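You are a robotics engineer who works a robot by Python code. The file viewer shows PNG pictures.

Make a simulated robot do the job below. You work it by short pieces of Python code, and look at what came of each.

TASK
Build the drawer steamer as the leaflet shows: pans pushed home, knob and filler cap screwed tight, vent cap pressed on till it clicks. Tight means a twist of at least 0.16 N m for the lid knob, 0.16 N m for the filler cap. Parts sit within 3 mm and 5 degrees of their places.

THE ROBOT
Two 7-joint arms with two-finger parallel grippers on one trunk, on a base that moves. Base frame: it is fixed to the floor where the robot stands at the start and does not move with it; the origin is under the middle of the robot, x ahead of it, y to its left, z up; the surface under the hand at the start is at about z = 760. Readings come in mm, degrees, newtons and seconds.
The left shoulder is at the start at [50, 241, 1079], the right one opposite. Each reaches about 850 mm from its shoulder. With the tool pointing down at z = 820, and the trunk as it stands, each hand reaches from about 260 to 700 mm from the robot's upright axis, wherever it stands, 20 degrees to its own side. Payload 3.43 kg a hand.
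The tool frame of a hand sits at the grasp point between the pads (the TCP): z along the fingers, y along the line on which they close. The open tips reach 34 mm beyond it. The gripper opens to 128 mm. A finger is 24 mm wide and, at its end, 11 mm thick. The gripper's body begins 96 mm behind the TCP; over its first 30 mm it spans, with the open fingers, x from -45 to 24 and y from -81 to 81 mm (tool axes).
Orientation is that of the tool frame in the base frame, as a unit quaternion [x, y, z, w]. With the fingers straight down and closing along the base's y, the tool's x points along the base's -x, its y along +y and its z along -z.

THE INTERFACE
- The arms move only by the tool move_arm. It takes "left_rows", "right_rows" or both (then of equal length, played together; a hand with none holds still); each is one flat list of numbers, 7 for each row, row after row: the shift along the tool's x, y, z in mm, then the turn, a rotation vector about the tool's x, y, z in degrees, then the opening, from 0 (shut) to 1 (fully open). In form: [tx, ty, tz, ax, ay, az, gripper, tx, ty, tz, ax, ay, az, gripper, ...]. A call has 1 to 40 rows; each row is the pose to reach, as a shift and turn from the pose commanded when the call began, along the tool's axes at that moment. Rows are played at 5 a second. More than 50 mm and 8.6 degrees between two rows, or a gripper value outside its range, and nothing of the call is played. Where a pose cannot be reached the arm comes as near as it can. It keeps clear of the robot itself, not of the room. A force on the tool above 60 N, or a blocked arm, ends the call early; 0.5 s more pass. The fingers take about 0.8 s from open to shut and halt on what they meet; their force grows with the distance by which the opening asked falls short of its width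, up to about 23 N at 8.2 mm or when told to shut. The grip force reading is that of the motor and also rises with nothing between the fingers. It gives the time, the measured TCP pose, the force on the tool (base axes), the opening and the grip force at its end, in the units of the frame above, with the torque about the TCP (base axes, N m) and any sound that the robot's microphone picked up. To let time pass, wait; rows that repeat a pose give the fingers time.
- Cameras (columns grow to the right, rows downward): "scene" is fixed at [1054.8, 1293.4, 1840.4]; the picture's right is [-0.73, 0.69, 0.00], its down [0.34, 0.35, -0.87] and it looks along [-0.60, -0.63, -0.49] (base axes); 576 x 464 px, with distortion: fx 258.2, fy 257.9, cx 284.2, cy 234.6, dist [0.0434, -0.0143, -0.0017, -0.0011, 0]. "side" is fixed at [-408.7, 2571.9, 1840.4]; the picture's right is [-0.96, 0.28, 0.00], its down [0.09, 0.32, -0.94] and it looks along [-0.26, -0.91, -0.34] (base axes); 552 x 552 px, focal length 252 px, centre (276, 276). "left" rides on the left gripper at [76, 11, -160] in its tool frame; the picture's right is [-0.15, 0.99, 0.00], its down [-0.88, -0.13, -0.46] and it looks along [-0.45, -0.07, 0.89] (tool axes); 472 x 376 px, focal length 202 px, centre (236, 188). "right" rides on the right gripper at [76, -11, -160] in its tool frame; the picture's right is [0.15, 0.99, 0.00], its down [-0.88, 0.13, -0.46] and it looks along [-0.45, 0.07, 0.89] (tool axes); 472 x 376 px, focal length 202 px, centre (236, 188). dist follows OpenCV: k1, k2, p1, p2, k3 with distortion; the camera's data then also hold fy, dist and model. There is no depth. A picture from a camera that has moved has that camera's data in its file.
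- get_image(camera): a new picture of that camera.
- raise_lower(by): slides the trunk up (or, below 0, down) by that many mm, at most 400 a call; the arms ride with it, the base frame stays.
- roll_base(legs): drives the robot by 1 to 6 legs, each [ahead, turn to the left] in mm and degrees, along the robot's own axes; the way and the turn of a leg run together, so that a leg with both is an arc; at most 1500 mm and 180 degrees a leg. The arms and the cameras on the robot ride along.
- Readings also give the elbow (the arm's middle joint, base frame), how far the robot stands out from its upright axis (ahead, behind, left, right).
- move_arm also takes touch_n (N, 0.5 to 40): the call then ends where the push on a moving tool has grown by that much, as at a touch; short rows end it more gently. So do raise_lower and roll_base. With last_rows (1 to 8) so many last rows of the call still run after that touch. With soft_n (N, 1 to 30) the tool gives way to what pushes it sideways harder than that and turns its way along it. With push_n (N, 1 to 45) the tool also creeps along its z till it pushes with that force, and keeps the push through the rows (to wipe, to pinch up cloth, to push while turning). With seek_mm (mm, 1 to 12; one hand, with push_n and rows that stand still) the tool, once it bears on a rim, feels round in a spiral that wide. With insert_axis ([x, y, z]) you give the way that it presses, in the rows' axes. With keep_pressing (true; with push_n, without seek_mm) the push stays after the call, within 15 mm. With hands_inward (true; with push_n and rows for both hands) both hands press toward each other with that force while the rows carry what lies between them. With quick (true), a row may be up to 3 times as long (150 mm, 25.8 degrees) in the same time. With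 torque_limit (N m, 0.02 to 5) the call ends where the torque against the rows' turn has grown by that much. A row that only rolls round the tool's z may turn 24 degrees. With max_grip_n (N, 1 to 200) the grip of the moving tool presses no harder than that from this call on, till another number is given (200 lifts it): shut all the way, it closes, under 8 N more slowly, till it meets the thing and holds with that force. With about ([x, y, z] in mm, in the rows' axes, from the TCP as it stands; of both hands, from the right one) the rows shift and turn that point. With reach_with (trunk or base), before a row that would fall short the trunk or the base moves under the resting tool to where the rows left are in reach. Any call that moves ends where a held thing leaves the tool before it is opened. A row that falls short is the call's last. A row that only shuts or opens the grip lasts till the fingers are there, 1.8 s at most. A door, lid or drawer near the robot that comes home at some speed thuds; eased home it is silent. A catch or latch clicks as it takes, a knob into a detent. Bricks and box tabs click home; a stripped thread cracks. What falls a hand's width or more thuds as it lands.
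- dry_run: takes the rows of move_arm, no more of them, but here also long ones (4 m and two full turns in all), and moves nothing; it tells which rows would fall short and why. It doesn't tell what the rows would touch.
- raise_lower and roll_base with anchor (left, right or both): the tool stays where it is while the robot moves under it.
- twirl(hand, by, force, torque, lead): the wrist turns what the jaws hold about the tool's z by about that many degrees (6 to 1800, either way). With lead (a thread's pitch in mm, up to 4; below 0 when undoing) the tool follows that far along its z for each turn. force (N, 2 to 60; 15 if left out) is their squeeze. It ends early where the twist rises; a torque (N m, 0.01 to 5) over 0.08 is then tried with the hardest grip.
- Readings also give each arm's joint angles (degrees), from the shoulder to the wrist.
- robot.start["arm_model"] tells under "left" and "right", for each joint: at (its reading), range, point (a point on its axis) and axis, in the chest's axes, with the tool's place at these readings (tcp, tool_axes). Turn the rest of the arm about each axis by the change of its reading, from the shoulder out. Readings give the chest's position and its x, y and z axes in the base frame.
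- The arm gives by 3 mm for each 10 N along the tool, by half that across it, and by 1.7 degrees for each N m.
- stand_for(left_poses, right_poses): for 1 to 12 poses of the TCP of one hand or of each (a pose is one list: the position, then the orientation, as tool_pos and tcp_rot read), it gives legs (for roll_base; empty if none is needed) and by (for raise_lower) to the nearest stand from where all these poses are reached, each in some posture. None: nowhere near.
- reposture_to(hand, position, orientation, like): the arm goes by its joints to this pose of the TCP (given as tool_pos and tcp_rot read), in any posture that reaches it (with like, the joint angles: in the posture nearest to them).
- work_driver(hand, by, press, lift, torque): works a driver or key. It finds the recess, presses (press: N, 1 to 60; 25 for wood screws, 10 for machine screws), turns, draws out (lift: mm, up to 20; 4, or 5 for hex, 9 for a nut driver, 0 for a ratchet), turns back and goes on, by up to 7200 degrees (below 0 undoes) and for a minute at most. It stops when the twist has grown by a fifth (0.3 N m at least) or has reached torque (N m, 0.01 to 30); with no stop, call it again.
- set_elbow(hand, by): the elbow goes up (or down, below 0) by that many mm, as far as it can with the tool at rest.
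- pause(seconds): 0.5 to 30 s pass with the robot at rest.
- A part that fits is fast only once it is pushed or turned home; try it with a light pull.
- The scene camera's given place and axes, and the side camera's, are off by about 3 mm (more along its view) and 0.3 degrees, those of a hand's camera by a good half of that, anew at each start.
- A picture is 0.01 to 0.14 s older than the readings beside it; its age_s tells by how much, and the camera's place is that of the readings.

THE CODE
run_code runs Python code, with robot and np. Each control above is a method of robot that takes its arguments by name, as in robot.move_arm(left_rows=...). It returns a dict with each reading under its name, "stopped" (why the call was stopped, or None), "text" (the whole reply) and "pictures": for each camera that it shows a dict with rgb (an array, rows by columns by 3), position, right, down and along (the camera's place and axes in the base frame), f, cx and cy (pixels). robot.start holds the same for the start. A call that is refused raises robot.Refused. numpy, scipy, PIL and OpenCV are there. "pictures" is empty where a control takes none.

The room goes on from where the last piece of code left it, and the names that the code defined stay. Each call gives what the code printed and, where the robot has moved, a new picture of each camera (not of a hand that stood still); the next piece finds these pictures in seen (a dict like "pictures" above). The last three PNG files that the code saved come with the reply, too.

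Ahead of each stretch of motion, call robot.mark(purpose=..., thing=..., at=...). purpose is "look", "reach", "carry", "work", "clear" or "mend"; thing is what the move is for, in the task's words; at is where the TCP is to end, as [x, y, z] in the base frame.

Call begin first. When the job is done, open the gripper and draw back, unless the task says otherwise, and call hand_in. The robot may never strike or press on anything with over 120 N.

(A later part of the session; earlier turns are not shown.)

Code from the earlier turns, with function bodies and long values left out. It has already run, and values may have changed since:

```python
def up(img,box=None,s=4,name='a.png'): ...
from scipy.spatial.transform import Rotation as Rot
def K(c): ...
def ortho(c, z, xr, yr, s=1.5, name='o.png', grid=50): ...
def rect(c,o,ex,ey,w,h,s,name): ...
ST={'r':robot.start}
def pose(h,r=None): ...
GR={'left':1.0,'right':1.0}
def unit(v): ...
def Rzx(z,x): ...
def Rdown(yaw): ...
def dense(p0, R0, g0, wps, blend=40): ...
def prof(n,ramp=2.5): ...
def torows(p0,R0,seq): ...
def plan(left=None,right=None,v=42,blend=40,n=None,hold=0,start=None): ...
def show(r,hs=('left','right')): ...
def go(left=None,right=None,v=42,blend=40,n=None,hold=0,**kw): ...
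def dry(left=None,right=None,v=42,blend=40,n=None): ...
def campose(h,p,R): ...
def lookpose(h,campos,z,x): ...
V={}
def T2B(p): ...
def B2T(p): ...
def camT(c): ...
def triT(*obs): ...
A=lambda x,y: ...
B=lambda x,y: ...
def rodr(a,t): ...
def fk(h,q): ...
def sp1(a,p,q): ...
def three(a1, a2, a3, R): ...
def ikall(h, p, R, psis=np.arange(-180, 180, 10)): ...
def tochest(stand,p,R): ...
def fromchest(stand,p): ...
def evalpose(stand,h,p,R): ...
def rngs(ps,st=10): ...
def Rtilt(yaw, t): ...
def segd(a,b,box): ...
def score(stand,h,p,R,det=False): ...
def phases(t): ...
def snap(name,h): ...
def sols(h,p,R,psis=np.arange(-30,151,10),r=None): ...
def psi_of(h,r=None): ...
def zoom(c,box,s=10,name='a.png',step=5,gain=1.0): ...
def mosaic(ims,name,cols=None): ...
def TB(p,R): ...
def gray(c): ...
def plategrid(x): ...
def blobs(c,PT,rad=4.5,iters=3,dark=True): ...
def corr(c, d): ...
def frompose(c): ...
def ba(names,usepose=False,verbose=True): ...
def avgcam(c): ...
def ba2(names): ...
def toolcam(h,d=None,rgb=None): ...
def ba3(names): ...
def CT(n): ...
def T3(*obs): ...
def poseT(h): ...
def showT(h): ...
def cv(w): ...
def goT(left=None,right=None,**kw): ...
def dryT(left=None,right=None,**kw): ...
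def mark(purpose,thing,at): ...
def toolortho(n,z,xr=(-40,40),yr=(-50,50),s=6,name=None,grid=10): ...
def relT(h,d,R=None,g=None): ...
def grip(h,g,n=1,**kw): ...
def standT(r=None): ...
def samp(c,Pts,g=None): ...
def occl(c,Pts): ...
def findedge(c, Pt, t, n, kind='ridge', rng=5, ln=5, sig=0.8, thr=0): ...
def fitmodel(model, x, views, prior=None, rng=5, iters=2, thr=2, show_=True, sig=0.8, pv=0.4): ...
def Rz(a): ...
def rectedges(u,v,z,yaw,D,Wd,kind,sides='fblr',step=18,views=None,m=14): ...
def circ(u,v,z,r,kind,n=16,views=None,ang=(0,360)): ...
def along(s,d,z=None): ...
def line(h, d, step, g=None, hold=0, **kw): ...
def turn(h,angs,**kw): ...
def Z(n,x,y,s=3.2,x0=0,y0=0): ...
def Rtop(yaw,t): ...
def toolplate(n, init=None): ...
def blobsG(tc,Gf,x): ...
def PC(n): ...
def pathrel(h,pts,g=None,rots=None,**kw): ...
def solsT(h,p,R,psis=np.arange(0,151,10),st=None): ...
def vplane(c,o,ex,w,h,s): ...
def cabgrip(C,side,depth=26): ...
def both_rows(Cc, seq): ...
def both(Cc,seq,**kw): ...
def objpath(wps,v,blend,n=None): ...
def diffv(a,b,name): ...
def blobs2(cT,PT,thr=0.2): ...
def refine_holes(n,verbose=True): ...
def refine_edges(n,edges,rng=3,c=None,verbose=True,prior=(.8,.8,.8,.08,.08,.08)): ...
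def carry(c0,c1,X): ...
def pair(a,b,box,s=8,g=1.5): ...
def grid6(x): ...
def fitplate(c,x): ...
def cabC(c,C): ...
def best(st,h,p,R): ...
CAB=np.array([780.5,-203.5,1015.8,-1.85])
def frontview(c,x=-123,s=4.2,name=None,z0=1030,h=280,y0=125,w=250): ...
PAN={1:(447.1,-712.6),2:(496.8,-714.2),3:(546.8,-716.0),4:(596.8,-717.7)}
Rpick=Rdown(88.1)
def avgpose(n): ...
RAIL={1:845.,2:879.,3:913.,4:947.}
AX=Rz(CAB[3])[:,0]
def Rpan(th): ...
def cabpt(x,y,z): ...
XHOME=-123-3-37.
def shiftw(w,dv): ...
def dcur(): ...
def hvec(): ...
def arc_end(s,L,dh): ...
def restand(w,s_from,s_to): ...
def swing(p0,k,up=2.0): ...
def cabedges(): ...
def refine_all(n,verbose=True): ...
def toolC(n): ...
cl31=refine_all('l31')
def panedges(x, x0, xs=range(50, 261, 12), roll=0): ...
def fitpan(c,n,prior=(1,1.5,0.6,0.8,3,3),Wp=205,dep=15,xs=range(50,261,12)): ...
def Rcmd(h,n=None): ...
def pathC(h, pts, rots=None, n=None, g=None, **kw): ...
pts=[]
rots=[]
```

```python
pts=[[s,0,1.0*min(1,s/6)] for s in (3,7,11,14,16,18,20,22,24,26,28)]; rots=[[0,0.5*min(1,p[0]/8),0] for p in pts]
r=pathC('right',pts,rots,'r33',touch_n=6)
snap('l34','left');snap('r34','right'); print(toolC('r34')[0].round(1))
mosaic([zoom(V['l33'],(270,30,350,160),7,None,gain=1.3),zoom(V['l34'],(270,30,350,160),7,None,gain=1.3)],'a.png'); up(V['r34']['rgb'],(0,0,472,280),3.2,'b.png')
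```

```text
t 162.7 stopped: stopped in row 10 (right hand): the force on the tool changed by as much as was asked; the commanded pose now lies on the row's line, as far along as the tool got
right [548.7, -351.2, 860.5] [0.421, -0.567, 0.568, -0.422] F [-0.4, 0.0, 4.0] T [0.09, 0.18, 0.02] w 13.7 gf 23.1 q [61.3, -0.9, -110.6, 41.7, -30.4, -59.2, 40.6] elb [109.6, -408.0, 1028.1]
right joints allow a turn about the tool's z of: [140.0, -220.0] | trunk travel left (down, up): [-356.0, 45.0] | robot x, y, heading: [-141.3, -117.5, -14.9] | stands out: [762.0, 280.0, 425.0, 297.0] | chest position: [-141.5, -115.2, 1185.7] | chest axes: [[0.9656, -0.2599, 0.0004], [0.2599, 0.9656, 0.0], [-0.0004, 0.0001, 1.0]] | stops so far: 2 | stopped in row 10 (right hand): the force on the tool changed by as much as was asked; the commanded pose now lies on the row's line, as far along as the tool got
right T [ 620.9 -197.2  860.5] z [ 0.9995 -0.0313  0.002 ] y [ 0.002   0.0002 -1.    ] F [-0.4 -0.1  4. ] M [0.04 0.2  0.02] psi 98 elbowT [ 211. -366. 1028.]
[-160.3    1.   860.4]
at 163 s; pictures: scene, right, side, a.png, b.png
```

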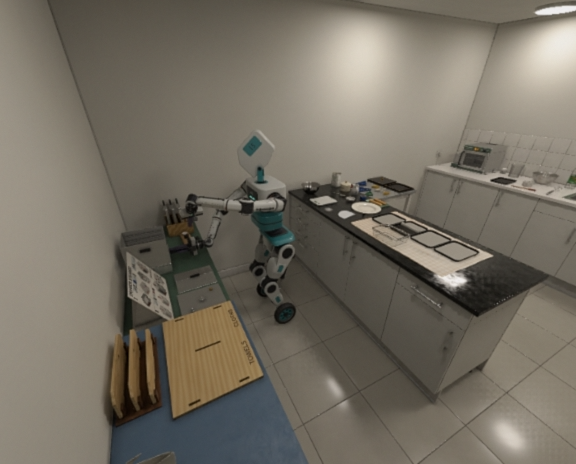

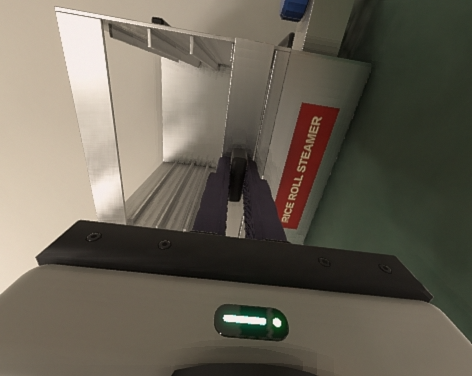

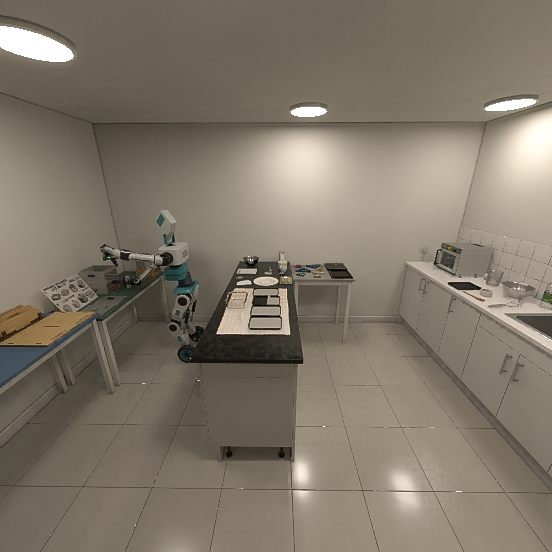

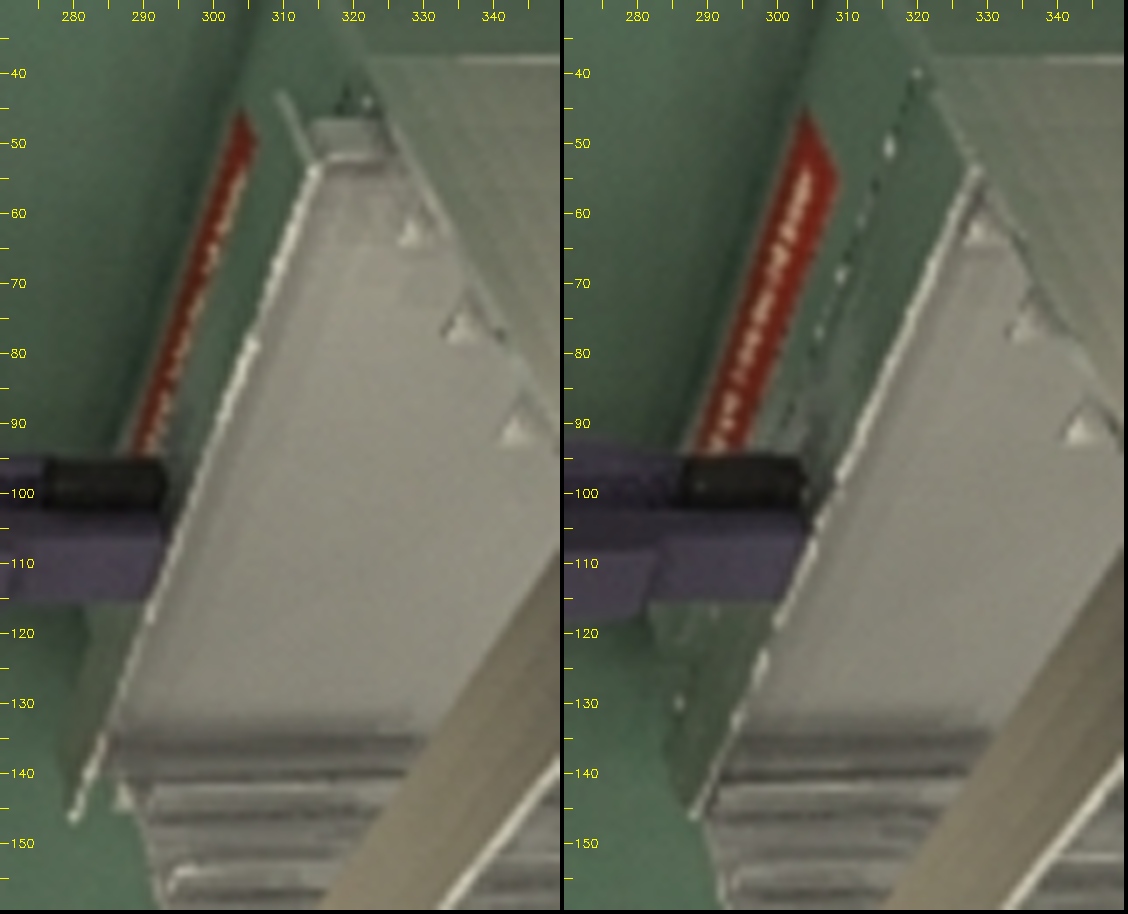

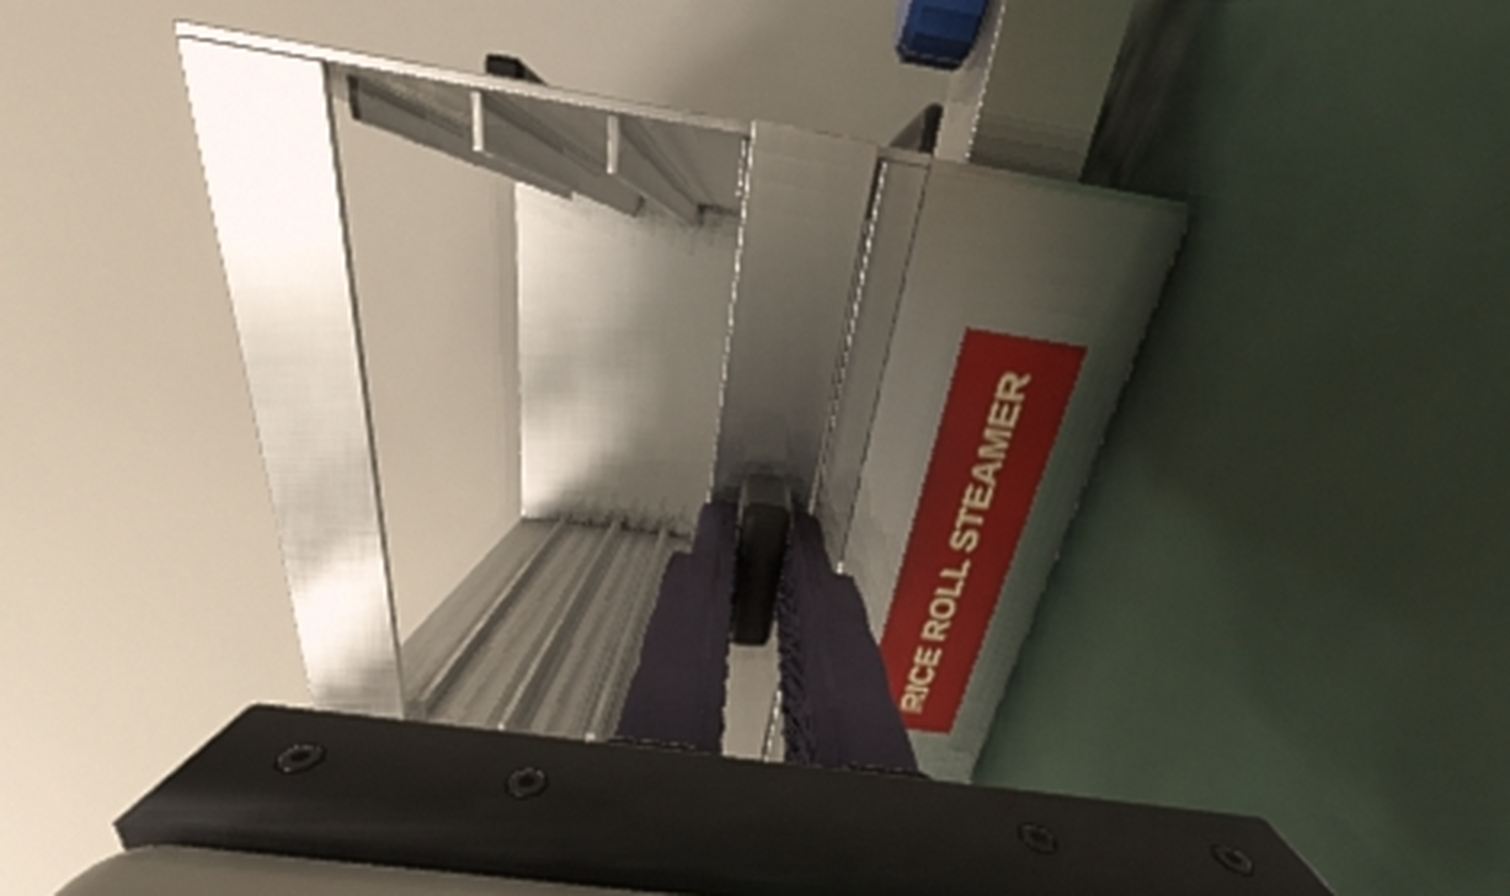

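```python
def platex(c,k):
    zt=RAIL[k]+32
    return fitmodel(lambda x:[(np.array([x[0]+y*np.radians(x[1]),y,zt]),np.array([0,1.,0]),np.array([1.,0,0]),'ridge') for y in list(range(-95,-30,10))+list(range(30,100,10))],[-124.5,0],{'l':cabC(c,CAB)},rng=4,pv=0.01,thr=1)
cl34=refine_all('l34'); platex(cl34,1)
mosaic([ortho(cabC(cl34,CAB),877,(-150,-100),(70,130),9,None,5),ortho(cabC(cl34,CAB),877,(-150,-100),(-130,-70),9,None,5),frontview(CT('r34'),s=3,z0=920,h=120)],'a.png',2)
SB=standT(); print(SB)
for u,z in ((497,1125),(497,1166),(547,1166),(597,1166)):
    for d in (80,130,180,230,280): print(u,z,d,best(along(SB,d),'right',[u,-716,z],Rpick))
```

```text
l34 holes 0 edges 23 d [-0.14  1.03 -0.63  0.06  0.03  0.01]
fit [-124.33    0.15] sd [0.14 0.11] n {'l': 14} mad 0.08
[-106.86255042 -147.89755007   -0.06465779 1185.7       ]
497 1125 80 psi [(-60, -60), (60, 120)] best 110 m13 q[120, 44, -127, 28, 113, -102, -109] E[231, -593, 1292] cl263 D601
497 1125 130 psi [(80, 110)] best 100 m13 q[132, 58, -128, 53, 107, -102, -99] E[213, -644, 1295] cl291 D563
497 1125 180 psi [(80, 100)] best 90 m9 q[141, 69, -128, 69, 101, -106, -93] E[212, -673, 1275] cl314 D526
497 1125 230 psi [(80, 80)] best 80 m2 q[151, 79, -130, 80, 97, -112, -89] E[220, -690, 1246] cl332 D492
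497 1125 280 none D=461
497 1166 80 none D=615
497 1166 130 psi [(80, 110)] best 100 m8 q[134, 54, -128, 46, 108, -106, -102] E[223, -630, 1312] cl279 D577
497 1166 180 psi [(90, 100)] best 90 m5 q[143, 65, -128, 63, 103, -110, -95] E[221, -663, 1296] cl304 D541
497 1166 230 none D=508
497 1166 280 none D=478
547 1166 80 none D=654
547 1166 130 none D=615
547 1166 180 psi [(80, 110)] best 100 m8 q[134, 54, -128, 46, 108, -106, -102] E[273, -630, 1312] cl279 D577
547 1166 230 psi [(90, 100)] best 90 m5 q[143, 65, -128, 63, 103, -110, -95] E[271, -663, 1296] cl304 D541
547 1166 280 none D=508
597 1166 80 none D=695
597 1166 130 none D=654
597 1166 180 none D=615
597 1166 230 psi [(80, 110)] best 100 m8 q[134, 54, -128, 46, 108, -106, -102] E[323, -630, 1312] cl279 D577
597 1166 280 psi [(90, 100)] best 90 m5 q[143, 65, -128, 63, 103, -110, -95] E[321, -663, 1296] cl304 D541
at 163 s; pictures: a.png
```

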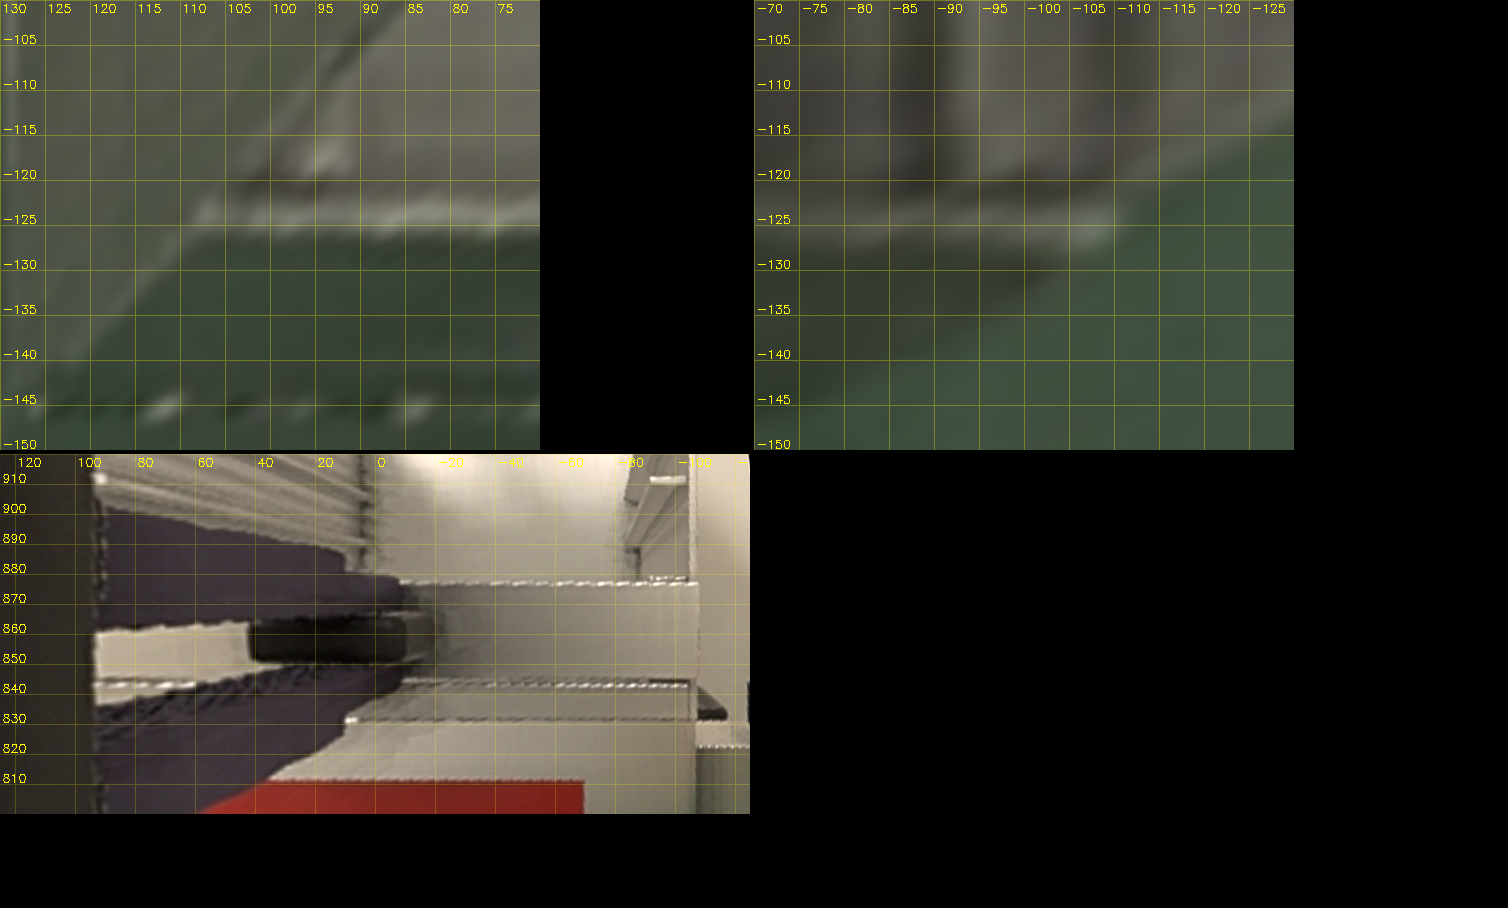

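```python
SB2=SB.copy(); SB2[3]=1226
for u in (497,547,597):
    for dh in (0,-8,-15):
        for L in (u-400,u-370,u-340,u-310):
            st=arc_end(SB2,L,dh); print(u,dh,L,best(st,'right',[u,-716,1166],Rpick),'|',best(st,'right',[u,-716,1044],Rpick).split('E')[-1])
```

```text
497 0 97 psi [(70, 120)] best 110 m14 q[126, 49, -132, 39, 114, -100, -105] E[221, -613, 1342] cl271 D588 | [204, -648, 1274] cl300 D564
497 0 127 psi [(80, 110)] best 100 m13 q[131, 58, -127, 52, 107, -102, -99] E[213, -642, 1335] cl290 D565 | [200, -666, 1278] cl311 D540
497 0 157 psi [(80, 100)] best 100 m10 q[141, 62, -136, 62, 108, -101, -96] E[209, -657, 1339] cl300 D543 | [199, -682, 1254] cl324 D517
497 0 187 psi [(80, 90)] best 90 m9 q[144, 70, -130, 70, 102, -106, -92] E[212, -675, 1316] cl316 D522 | [199, -691, 1254] cl332 D494
497 -8 97 psi [(-60, 130)] best 120 m12 q[113, 29, -130, 15, 122, -103, -114] E[243, -574, 1325] cl224 D609 | [210, -628, 1283] cl267 D586
497 -8 127 psi [(70, 120)] best 110 m15 q[122, 42, -126, 41, 115, -99, -102] E[216, -626, 1344] cl256 D585 | [202, -661, 1275] cl285 D560
497 -8 157 psi [(80, 120)] best 110 m15 q[130, 48, -131, 55, 116, -97, -98] E[208, -649, 1355] cl268 D560 | [198, -680, 1279] cl297 D534
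497 -8 187 psi [(80, 110)] best 100 m14 q[131, 56, -124, 65, 109, -101, -93] E[206, -674, 1340] cl286 D536 | [197, -695, 1283] cl307 D509
497 -15 97 none D=632 | [251, -547, 1242] cl212 D609
497 -15 127 psi [(-60, -50), (50, 130)] best 120 m14 q[115, 25, -127, 23, 122, -101, -110] E[231, -592, 1335] cl205 D605 | [206, -639, 1285] cl255 D582
497 -15 157 psi [(70, 130)] best 110 m16 q[120, 36, -121, 44, 115, -99, -100] E[212, -638, 1347] cl243 D580 | [201, -666, 1297] cl267 D555
497 -15 187 psi [(80, 120)] best 110 m18 q[126, 43, -125, 57, 116, -97, -95] E[205, -662, 1357] cl255 D554 | [197, -693, 1280] cl284 D528
547 0 147 psi [(70, 120)] best 110 m14 q[126, 49, -132, 39, 114, -100, -105] E[271, -613, 1342] cl271 D588 | [254, -649, 1274] cl300 D564
547 0 177 psi [(80, 110)] best 100 m13 q[131, 58, -127, 52, 107, -102, -99] E[263, -642, 1335] cl290 D565 | [250, -666, 1278] cl311 D540
547 0 207 psi [(80, 100)] best 100 m10 q[141, 62, -136, 62, 108, -101, -96] E[259, -657, 1339] cl300 D543 | [249, -682, 1254] cl324 D517
547 0 237 psi [(80, 90)] best 90 m9 q[144, 70, -130, 70, 102, -106, -92] E[262, -675, 1316] cl316 D521 | [249, -691, 1254] cl332 D494
547 -8 147 psi [(-60, -40), (40, 130)] best 120 m13 q[115, 30, -130, 19, 122, -102, -112] E[287, -582, 1330] cl227 D608 | [258, -632, 1284] cl268 D584
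547 -8 177 psi [(70, 120)] best 110 m15 q[123, 42, -126, 42, 115, -99, -102] E[265, -630, 1345] cl256 D583 | [251, -664, 1275] cl286 D558
547 -8 207 psi [(80, 120)] best 110 m15 q[130, 48, -131, 55, 116, -97, -97] E[257, -652, 1356] cl268 D558 | [248, -684, 1279] cl297 D533
547 -8 237 psi [(80, 110)] best 100 m14 q[131, 56, -124, 65, 109, -101, -92] E[255, -677, 1340] cl286 D534 | [247, -698, 1283] cl307 D507
547 -15 147 none D=629 | [271, -599, 1253] cl237 D606
547 -15 177 psi [(-60, -60), (60, 130)] best 120 m15 q[116, 26, -128, 26, 123, -100, -108] E[276, -602, 1339] cl207 D603 | [255, -646, 1287] cl255 D579
547 -15 207 psi [(70, 130)] best 110 m16 q[120, 37, -121, 46, 115, -99, -98] E[260, -645, 1348] cl243 D577 | [250, -673, 1298] cl267 D552
547 -15 237 psi [(80, 120)] best 110 m18 q[126, 43, -125, 59, 116, -97, -94] E[253, -668, 1359] cl255 D551 | [247, -700, 1281] cl284 D525
597 0 197 psi [(70, 120)] best 110 m14 q[126, 49, -132, 39, 114, -100, -105] E[321, -613, 1342] cl271 D588 | [304, -649, 1274] cl300 D564
597 0 227 psi [(80, 110)] best 100 m13 q[131, 58, -127, 52, 107, -102, -99] E[313, -642, 1335] cl290 D565 | [300, -666, 1278] cl311 D540
597 0 257 psi [(80, 100)] best 100 m10 q[141, 62, -136, 62, 108, -101, -96] E[309, -657, 1339] cl300 D543 | [299, -682, 1254] cl324 D517
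597 0 287 psi [(80, 90)] best 90 m9 q[144, 70, -130, 70, 102, -106, -92] E[312, -675, 1316] cl316 D521 | [299, -691, 1254] cl332 D494
597 -8 197 psi [(-60, -50), (50, 130)] best 120 m13 q[116, 31, -131, 22, 122, -101, -110] E[333, -589, 1334] cl229 D606 | [307, -636, 1285] cl268 D583
597 -8 227 psi [(70, 120)] best 110 m15 q[123, 42, -126, 43, 115, -99, -101] E[313, -634, 1346] cl256 D581 | [300, -668, 1275] cl286 D556
597 -8 257 psi [(80, 120)] best 110 m15 q[130, 48, -131, 56, 116, -97, -96] E[306, -656, 1357] cl268 D556 | [298, -688, 1280] cl297 D531
597 -8 287 psi [(80, 110)] best 100 m14 q[131, 56, -124, 66, 109, -101, -91] E[305, -681, 1340] cl286 D532 | [297, -702, 1283] cl307 D505
597 -15 197 none D=626 | [317, -608, 1269] cl232 D604
597 -15 227 psi [(-60, -60), (60, 130)] best 120 m15 q[117, 26, -128, 29, 123, -99, -106] E[322, -611, 1343] cl208 D600 | [303, -653, 1288] cl255 D576
597 -15 257 psi [(70, 130)] best 110 m16 q[121, 37, -121, 48, 115, -98, -97] E[308, -652, 1350] cl243 D574 | [299, -679, 1299] cl267 D549
597 -15 287 psi [(80, 120)] best 110 m18 q[127, 43, -125, 60, 116, -96, -93] E[302, -675, 1360] cl254 D548 | [296, -706, 1281] cl284 D522
at 163 s; pictures: none, as the robot has not moved
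```

```python
def unswing(k_next,L,dz=0):
    p,R=poseT('right'); u,v=PAN[k_next]; z=p[2]
    return [(p-AX*62,None,None),([470,-330,max(985,z+75)],Rpan(50),24/128),([405,-560,1095-dz-5],Rpan(12),26/128),([u-L*hvec()[0],v-L*hvec()[1],1098-dz],Rpick,26/128)]
GR['right']=22/128
w=unswing(2,122,40)
d=dryT(right=w,v=46,blend=30)
if 'every row' in d['text']:
    mark('clear','pan 1',w[0][0])
    r=grip('right',22/128)
    mark('reach','pan 2',[*PAN[2],1043])
    r=goT(right=w,v=46,blend=30)
    snap('l35','left'); platex(refine_all('l35'),1)
    if not r['stopped']:
        r=robot.raise_lower(by=40); ST['r']=r; show(r,[])
        r=robot.roll_base(legs=[[122,0]]); ST['r']=r; show(r,[]); showT('right'); print(standT())
        snap('r36','right')
```

```text
every row is in reach
t 163.2 stopped: None
right [548.2, -350.7, 858.3] [0.421, -0.568, 0.568, -0.422] F [0.3, -0.4, 0.0] T [-0.01, 0.01, 0.01] w 21.9 gf 0.1 q [61.2, -1.0, -110.6, 41.6, -30.4, -59.1, 40.7] elb [104.0, -409.3, 1028.1]
right joints allow a turn about the tool's z of: [140.0, -220.0] | trunk travel left (down, up): [-356.0, 45.0] | robot x, y, heading: [-141.3, -117.5, -14.9] | stands out: [762.0, 280.0, 425.0, 297.0] | chest position: [-141.0, -115.3, 1185.6] | chest axes: [[0.9656, -0.2599, -0.0002], [0.2599, 0.9656, 0.0], [0.0002, -0.0001, 1.0]] | stops so far: 2
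right T [ 620.3 -196.9  858.3] z [ 0.9995 -0.0322  0.0008] y [ 0.0009  0.0011 -1.    ] F [ 0.4 -0.3  0. ] M [-0.01  0.01  0.01] psi 98 elbowT [ 206. -368. 1028.]
t 167.6 stopped: None
right [177.4, -786.9, 1057.6] [-0.598, 0.802, -0.003, 0.001] F [0.4, -0.8, 0.0] T [-0.02, 0.0, 0.04] w 24.7 gf 0.0 q [107.1, 65.1, -94.8, 59.1, 90.5, -102.5, -94.7] elb [-88.8, -661.5, 1225.0]
right joints allow a turn about the tool's z of: [260.0, -70.0] | trunk travel left (down, up): [-356.0, 45.0] | robot x, y, heading: [-141.3, -117.5, -14.9] | stands out: [666.0, 280.0, 424.0, 666.0] | chest position: [-143.2, -114.8, 1183.3] | chest axes: [[0.9656, -0.2599, 0.0], [0.2599, 0.9656, 0.0], [0.0, 0.0, 1.0]] | stops so far: 2
right T [ 375.  -714.2 1057.6] z [ 0.0059 -0.0021 -1.    ] y [-0.9996  0.0276 -0.006 ] F [ 0.6 -0.7  0. ] M [-0.02 -0.01  0.04] psi 84 elbowT [  85. -662. 1225.]
l35 holes 0 edges 23 d [-0.09  0.92 -0.5   0.04  0.05 -0.  ]
fit [-124.22    0.13] sd [0.14 0.12] n {'l': 14} mad 0.02
t 168.7 stopped: None
trunk travel left (down, up): [-396.0, 5.0] | robot x, y, heading: [-141.3, -117.5, -14.9] | stands out: [667.0, 280.0, 424.0, 666.0] | chest position: [-142.6, -115.3, 1224.2] | chest axes: [[0.9656, -0.2599, -0.0002], [0.2599, 0.9656, 0.0001], [0.0002, -0.0001, 1.0]] | stops so far: 2
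t 170.3 stopped: None
trunk travel left (down, up): [-396.0, 5.0] | robot x, y, heading: [-24.6, -146.7, -15.3] | stands out: [667.0, 280.0, 424.0, 666.0] | chest position: [-25.8, -146.9, 1225.9] | chest axes: [[0.9656, -0.2599, -0.0007], [0.2599, 0.9656, 0.0], [0.0007, -0.0002, 1.0]] | stops so far: 2
right T [ 494.8 -714.2 1096.1] z [ 0.0059 -0.0021 -1.    ] y [-0.9996  0.0276 -0.006 ] F [ 0.   0.  -0.5] M [0.04 0.   0.01] psi 84 elbowT [ 205. -662. 1265.]
[  13.09963141 -148.57203525   -0.06465779 1225.9       ]
at 170 s; pictures: scene, right, left, side
```

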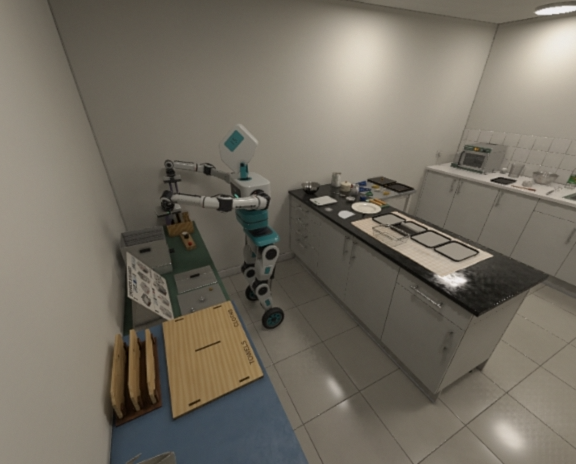

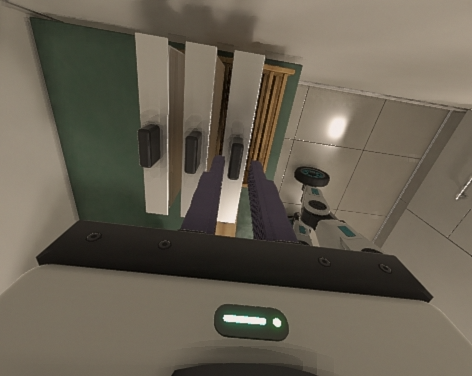

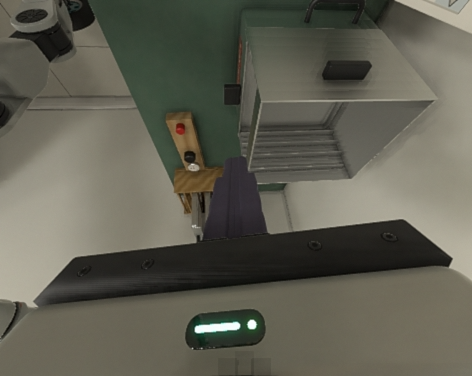

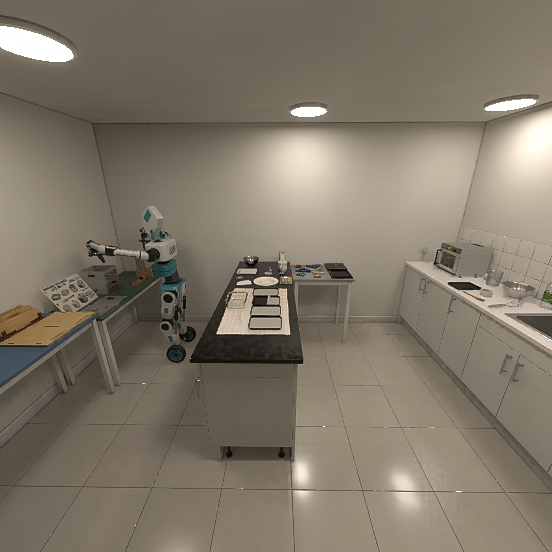

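```python
def panfront(n,k):
    c=PC(n); u,v=PAN[k]
    def mod(x):
        Rm=Rz(x[2]); X,Y=Rm[:,0],Rm[:,1]; C=np.array([x[0],x[1],1007.]); E=[]
        for y in list(range(-100,-35,10))+list(range(45,100,10)):
            E.append((C+X*16+Y*y,Y,X,'down')); E.append((C-X*16+Y*y,Y,-X,'down'))
        for a in (-8,0,8): E.append((C-Y*108+X*a,X,-Y,'down',None,3))
        return E
    return fitmodel(mod,[u,v,-1.9],{'r':c},rng=3.5,pv=0.01,prior=np.array([3,3,1]),thr=3)
x=panfront('r36',2)
mosaic([ortho(PC('r36'),1007,(470,530),(-830,-600),5,None,10)],'a.png')
def pickpan(k,x):
    tgt=np.array([x[0]-0.8,x[1],1043.3]); Rg=Rdown(90+x[2])
    r=goT(right=[(tgt+[0,0,25],Rg),(tgt,Rg)],v=16,blend=10)
    return r
print(x[:2]-PAN[2])
if np.abs(x[:2]-PAN[2]).max()<3:
    r=pickpan(2,x); snap('r37','right'); p,R=poseT('right')
    mosaic([toolortho('r37',p[2]-1007,(-120,60),(-40,40),4),toolortho('r37',p[2]-1040,(-40,40),(-40,40),8)],'b.png')
```

```text
fit [ 497.11 -713.45   -1.76] sd [0.12 0.23 0.09] n {'r': 23} mad 0.36
[0.31446406 0.74727617]
t 171.7 stopped: None
right [294.6, -817.6, 1043.4] [-0.597, 0.803, 0.0, 0.0] F [-0.5, -0.5, 2.1] T [-0.09, -0.06, 0.02] w 24.7 gf 0.1 q [100.1, 66.5, -94.9, 61.2, 91.4, -95.9, -93.8] elb [22.9, -695.4, 1247.3]
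right joints allow a turn about the tool's z of: [260.0, -70.0] | trunk travel left (down, up): [-396.0, 5.0] | robot x, y, heading: [-24.1, -146.9, -15.3] | stands out: [666.0, 280.0, 424.0, 666.0] | chest position: [-26.0, -146.8, 1226.0] | chest axes: [[0.9656, -0.2599, 0.0001], [0.2599, 0.9656, 0.0], [-0.0001, 0.0001, 1.0]] | stops so far: 2
right T [ 496.2 -713.5 1043.4] z [ 0.  0. -1.] y [-0.9995  0.0304  0.    ] F [-0.4 -0.6  2.1] M [-0.07 -0.08  0.02] psi 88 elbowT [ 202. -666. 1247.]
at 172 s; pictures: scene, right, side, a.png, b.png
```

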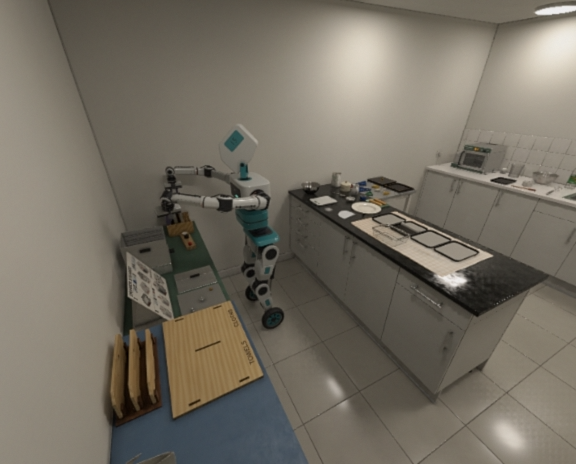

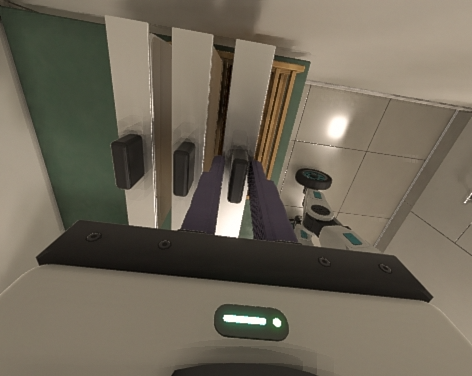

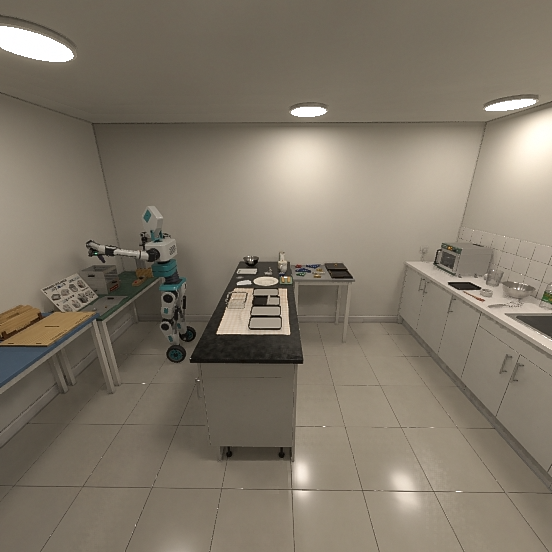

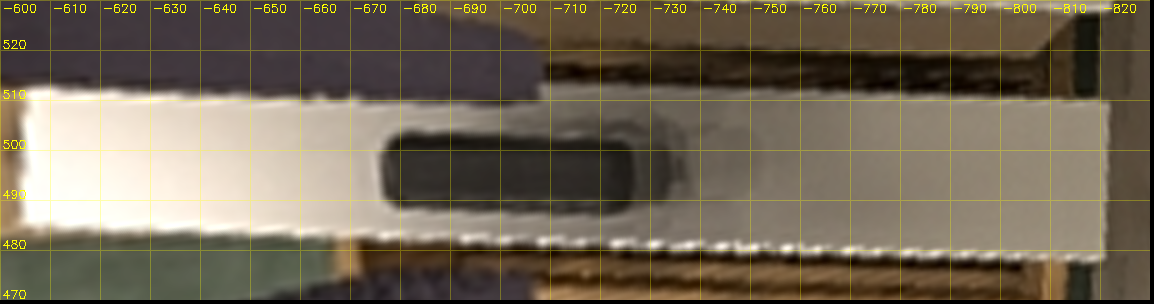

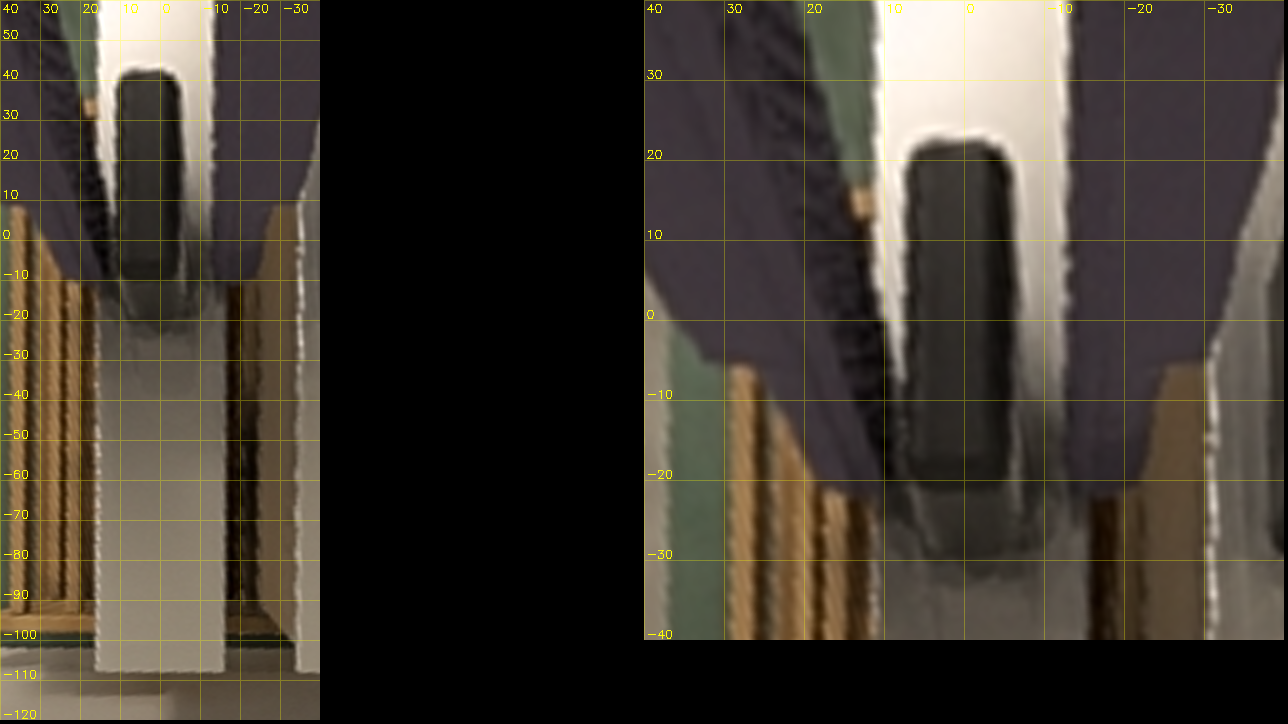

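```python
import inspect
print(poseT('right'),poseT('left'),standT())
```

```text
(array([ 496.1721997 , -713.49286489, 1043.4       ]), Rotation.from_matrix(array([[-0.03038496, -0.99953827,  0.        ],
                            [-0.99953827,  0.03038496,  0.        ],
                            [-0.        ,  0.        , -1.        ]]))) (array([ 618.72686488,  -70.87677106, 1143.8       ]), Rotation.from_matrix(array([[-0.1171692 ,  0.98983091,  0.08066073],
                            [ 0.81099911,  0.14224492, -0.5674917 ],
                            [-0.57319441, -0.00107677, -0.8194187 ]]))) [  12.88056434 -148.52720647   -0.06465779 1226.        ]
at 172 s; pictures: none, as the robot has not moved
```

```python
r=grip('right',0.)
print(r['text'][:900])
p,R=poseT('right')
mark('carry','pan 2',cabpt(XHOME,0,RAIL[2]+14.5))
print(dryT(right=[(p+[0,0,123],None,None)]))
```

```text
t 173.1 stopped: None
right [294.4, -817.3, 1043.6] [-0.597, 0.803, 0.001, 0.0] F [0.2, -0.5, 2.1] T [0.04, 0.05, 0.01] w 13.5 gf 23.3 q [100.1, 66.6, -94.9, 61.4, 91.4, -95.9, -93.7] elb [22.9, -695.4, 1247.3]
right joints allow a turn about the tool's z of: [260.0, -70.0] | trunk travel left (down, up): [-396.0, 5.0] | robot x, y, heading: [-24.1, -146.9, -15.3] | stands out: [666.0, 280.0, 425.0, 666.0] | chest position: [-26.0, -146.7, 1226.0] | chest axes: [[0.9656, -0.2599, 0.0001], [0.2599, 0.9656, -0.0001], [-0.0001, 0.0002, 1.0]] | stops so far: 2
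right T [ 495.9 -713.3 1043.6] z [-0.0016  0.0012 -1.    ] y [-0.9995  0.0304  0.0016] F [ 0.3 -0.4  2.1] M [0.03 0.06 0.01] psi 88 elbowT [ 202. -666. 1247.]
time_s: 173.1
left_tool_pos: [579.2, -228.6, 1143.7]
left_tcp_rot: [0.713, 0.633, -0.225, 0.199]
left_wrist_force: [-0.2, 0.8, -0.5]
left_mean force: [-0.18, -0.12, 0.05]
left_torque: [0.01, 0.01, 0.0]
left_gripper_width: 0.0
left_finger_force: 18.1
left_joint angles: [106.0, 25.8, -98.9, 59.3, 130.1, -72.9, -51.4]
left_elbow: [382.1, 111.6, 1303.4]
right_tool_pos: [294.4, -817.3, 1043.6]
right_tcp_rot: [-0.597, 0.803, 0.001, 0.0]
right_wrist_force: [0.2, -0.5, 2.1]
right_mean force: [-0.17, 0.11, 0.66]
right_torque: [0.04, 0.05, 0.01]
right_gripper_width: 13.5
right_finger_force: 23.3
right_joint angles: [100.1, 66.6, -94.9, 61.4, 91.4, -95.9, -93.7]
right_elbow: [22.9, -695.4, 1247.3]
right joints allow a turn about the tool's z of: [260.0, -70.0]
trunk travel left (down, up): [-396.0, 5.0]
robot x, y, heading: [-24.1, -146.9, -15.3]
stands out: [666.0, 280.0, 425.0, 666.0]
chest posit
every row is in reach
{'stopped': None, 'text': 'every row is in reach', 'every row is in reach': '', 'pictures': {}}
at 173 s; pictures: scene, right, side
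```

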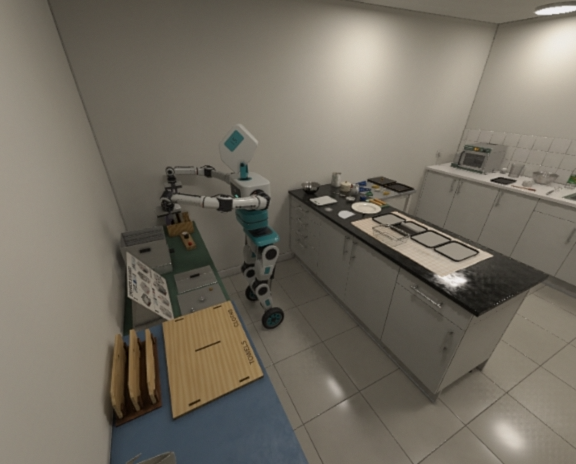

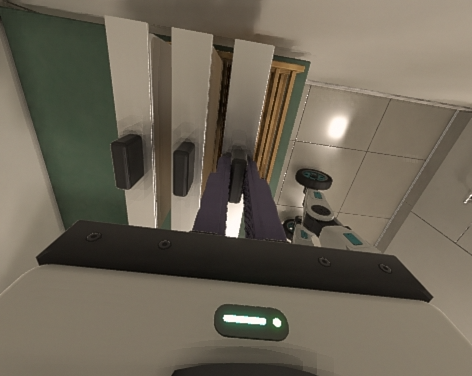

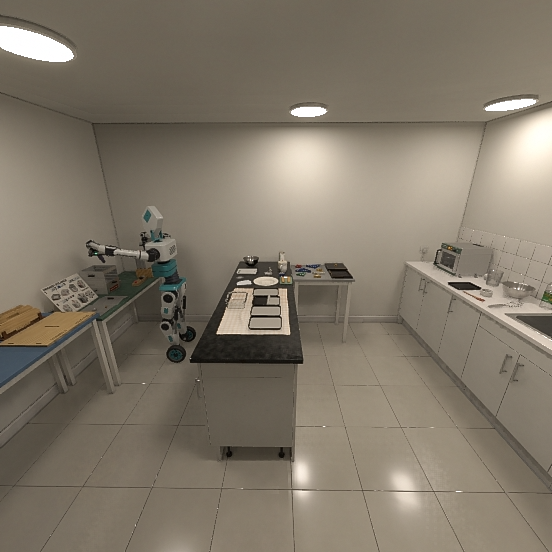

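```python
p,R=poseT('right')
r=goT(right=[(p+[0,0,123],None,None)],v=25)
print(Rpan(0).as_matrix().round(3))
```

```text
t 174.9 stopped: None
right [293.4, -818.5, 1166.2] [-0.597, 0.803, 0.001, 0.001] F [0.2, -0.9, -3.9] T [0.0, -0.06, 0.0] w 13.5 gf 23.4 q [113.1, 59.5, -91.9, 50.4, 87.4, -111.3, -98.2] elb [47.7, -682.0, 1296.4]
right joints allow a turn about the tool's z of: [270.0, -70.0] | trunk travel left (down, up): [-396.0, 5.0] | robot x, y, heading: [-24.1, -146.8, -15.3] | stands out: [667.0, 280.0, 425.0, 666.0] | chest position: [-26.9, -146.3, 1228.3] | chest axes: [[0.9656, -0.2599, -0.0002], [0.2599, 0.9656, 0.0004], [0.0001, -0.0004, 1.0]] | stops so far: 2
right T [ 495.2 -714.7 1166.2] z [-0.0003  0.0028 -1.    ] y [-0.9995  0.0304  0.0004] F [ 0.4 -0.8 -3.9] M [ 0.02 -0.06  0.  ] psi 78 elbowT [ 223. -646. 1296.]
[[-0.032 -0.999  0.   ]
 [-0.999  0.032  0.   ]
 [-0.     0.    -1.   ]]
at 175 s; pictures: scene, right, side
```

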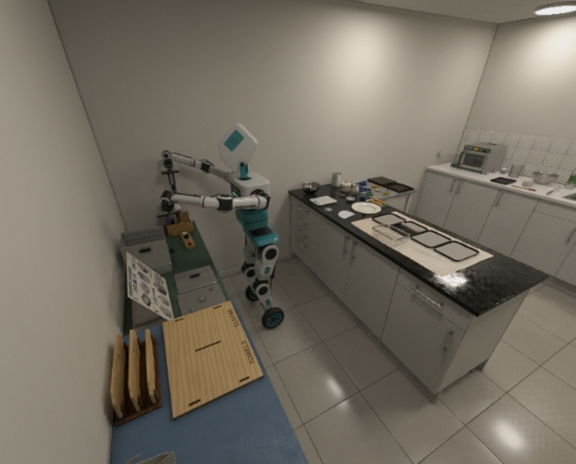

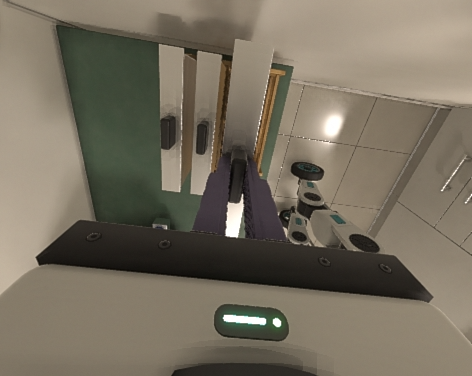

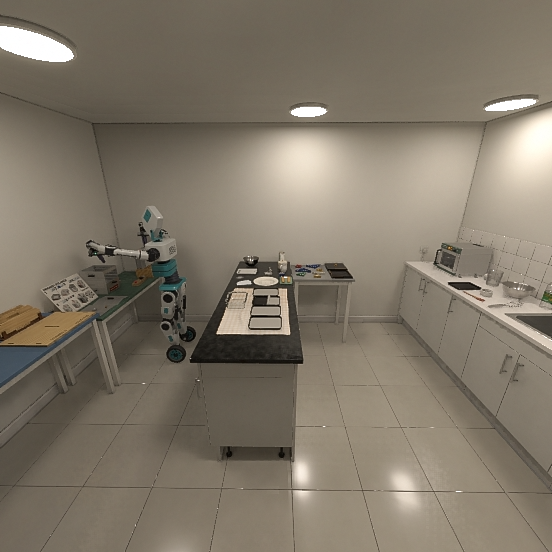

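```python
r=robot.roll_base(legs=[[-120,0]]); ST['r']=r; show(r,['right']); print(standT())
w=swing(poseT('right')[0],2)
for p,R in w: print(np.round(p))
print(dryT(right=w+[(cabpt(XHOME+5,0,RAIL[2]+14.5),Rpan(90))])['text'])
```

```text
t 176.7 stopped: None
right [179.6, -787.1, 1165.0] [-0.597, 0.803, 0.0, 0.0] F [-0.1, -1.0, -3.4] T [0.0, -0.03, -0.01] w 13.5 gf 23.2 q [113.1, 59.5, -91.9, 50.4, 87.4, -111.2, -98.1] elb [-66.8, -653.7, 1294.7]
trunk travel left (down, up): [-398.0, 3.0] | robot x, y, heading: [-142.5, -115.4, -14.9] | stands out: [667.0, 280.0, 425.0, 666.0] | chest position: [-140.5, -115.0, 1227.4] | chest axes: [[0.9656, -0.2599, -0.0007], [0.2599, 0.9656, 0.0004], [0.0006, -0.0006, 1.0]] | stops so far: 2
[-105.94838841 -147.44554586   -0.06465779 1227.4       ]
[ 415. -440. 1151.]
[ 405. -340. 1093.]
[ 380. -250. 1023.]
[ 364. -200.  951.]
[ 363. -190.  898.]
every row is in reach
every row is in reach
at 177 s; pictures: scene, right, left, side
```

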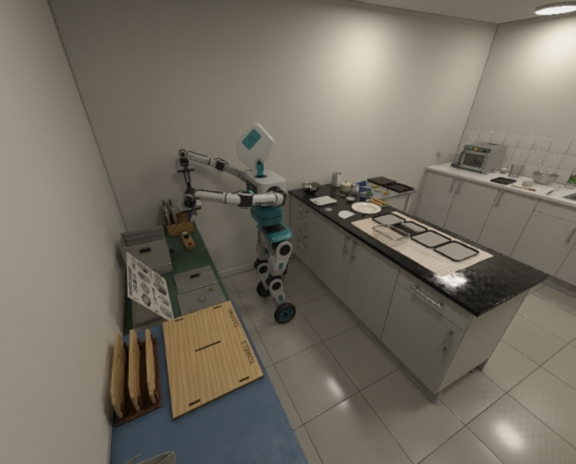

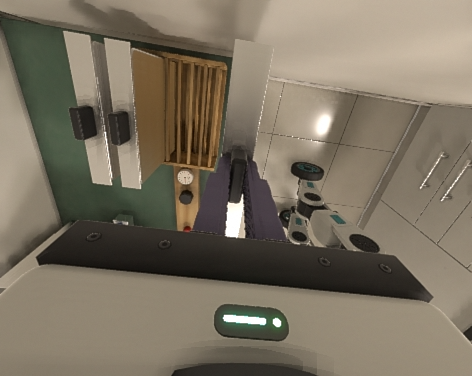

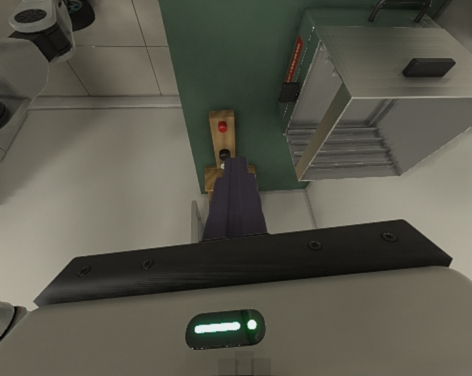

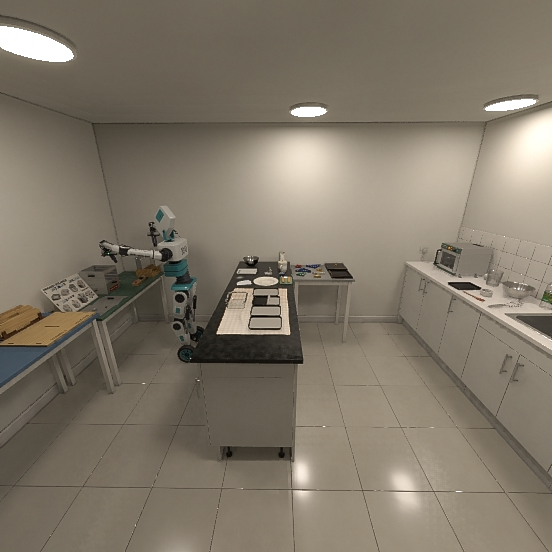

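```python
r=goT(right=w,v=38,blend=30,hold=3)
snap('l40','left'); snap('r40','right')
c=refine_all('l40'); x=fitpan(c,'r40',Wp=206.3,dep=14); print(x, RAIL[2]); print(platex(c,1))
print([k for k in V][-14:])
```

```text
t 181.5 stopped: None
right [299.6, -276.8, 900.5] [0.418, -0.562, 0.573, -0.425] F [0.4, -0.4, -4.4] T [0.17, 0.45, 0.03] w 13.5 gf 23.5 q [55.0, 12.0, -121.2, 98.0, -37.0, -107.2, 27.3] elb [68.0, -471.1, 1043.0]
right joints allow a turn about the tool's z of: [160.0, -210.0] | trunk travel left (down, up): [-398.0, 3.0] | robot x, y, heading: [-142.8, -115.3, -14.9] | stands out: [667.0, 280.0, 425.0, 352.0] | chest position: [-140.8, -115.6, 1225.6] | chest axes: [[0.9656, -0.2599, -0.0004], [0.2599, 0.9656, 0.0], [0.0003, -0.0001, 1.0]] | stops so far: 2
right T [ 361.  -189.8  900.5] z [ 0.9993 -0.0313  0.0184] y [ 0.0183 -0.0019 -0.9998] F [ 0.5 -0.3 -4.4] M [0.05 0.48 0.03] psi 84 elbowT [ 188. -437. 1043.]
l40 holes 0 edges 24 d [-0.05  1.18 -0.58  0.08  0.05  0.01]
fit [ -0.8  900.29   0.01   0.78 208.06  13.26] sd [0.88 1.1  0.21 0.32 0.81 0.37] n {'l': 44} mad 0.22
tool [-419.9   -0.5  899.9] yaw 0.03 pitch 1.03 roll -0.09 | far end: y -0.8 bottom z 890.7 | near end y -0.8 bottom z 887.5
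[ -0.80099906 900.28835136   0.00533385   0.78291601 208.055421    13.25927761] 879.0
fit [-124.07   -0.02] sd [0.15 0.13] n {'l': 14} mad 0.18
[-124.06652568   -0.0240389 ]
['r30', 'l31', 'r31', 'l32', 'r32', 'l33', 'r33', 'l34', 'r34', 'l35', 'r36', 'r37', 'l40', 'r40']
at 182 s; pictures: scene, right, side
```

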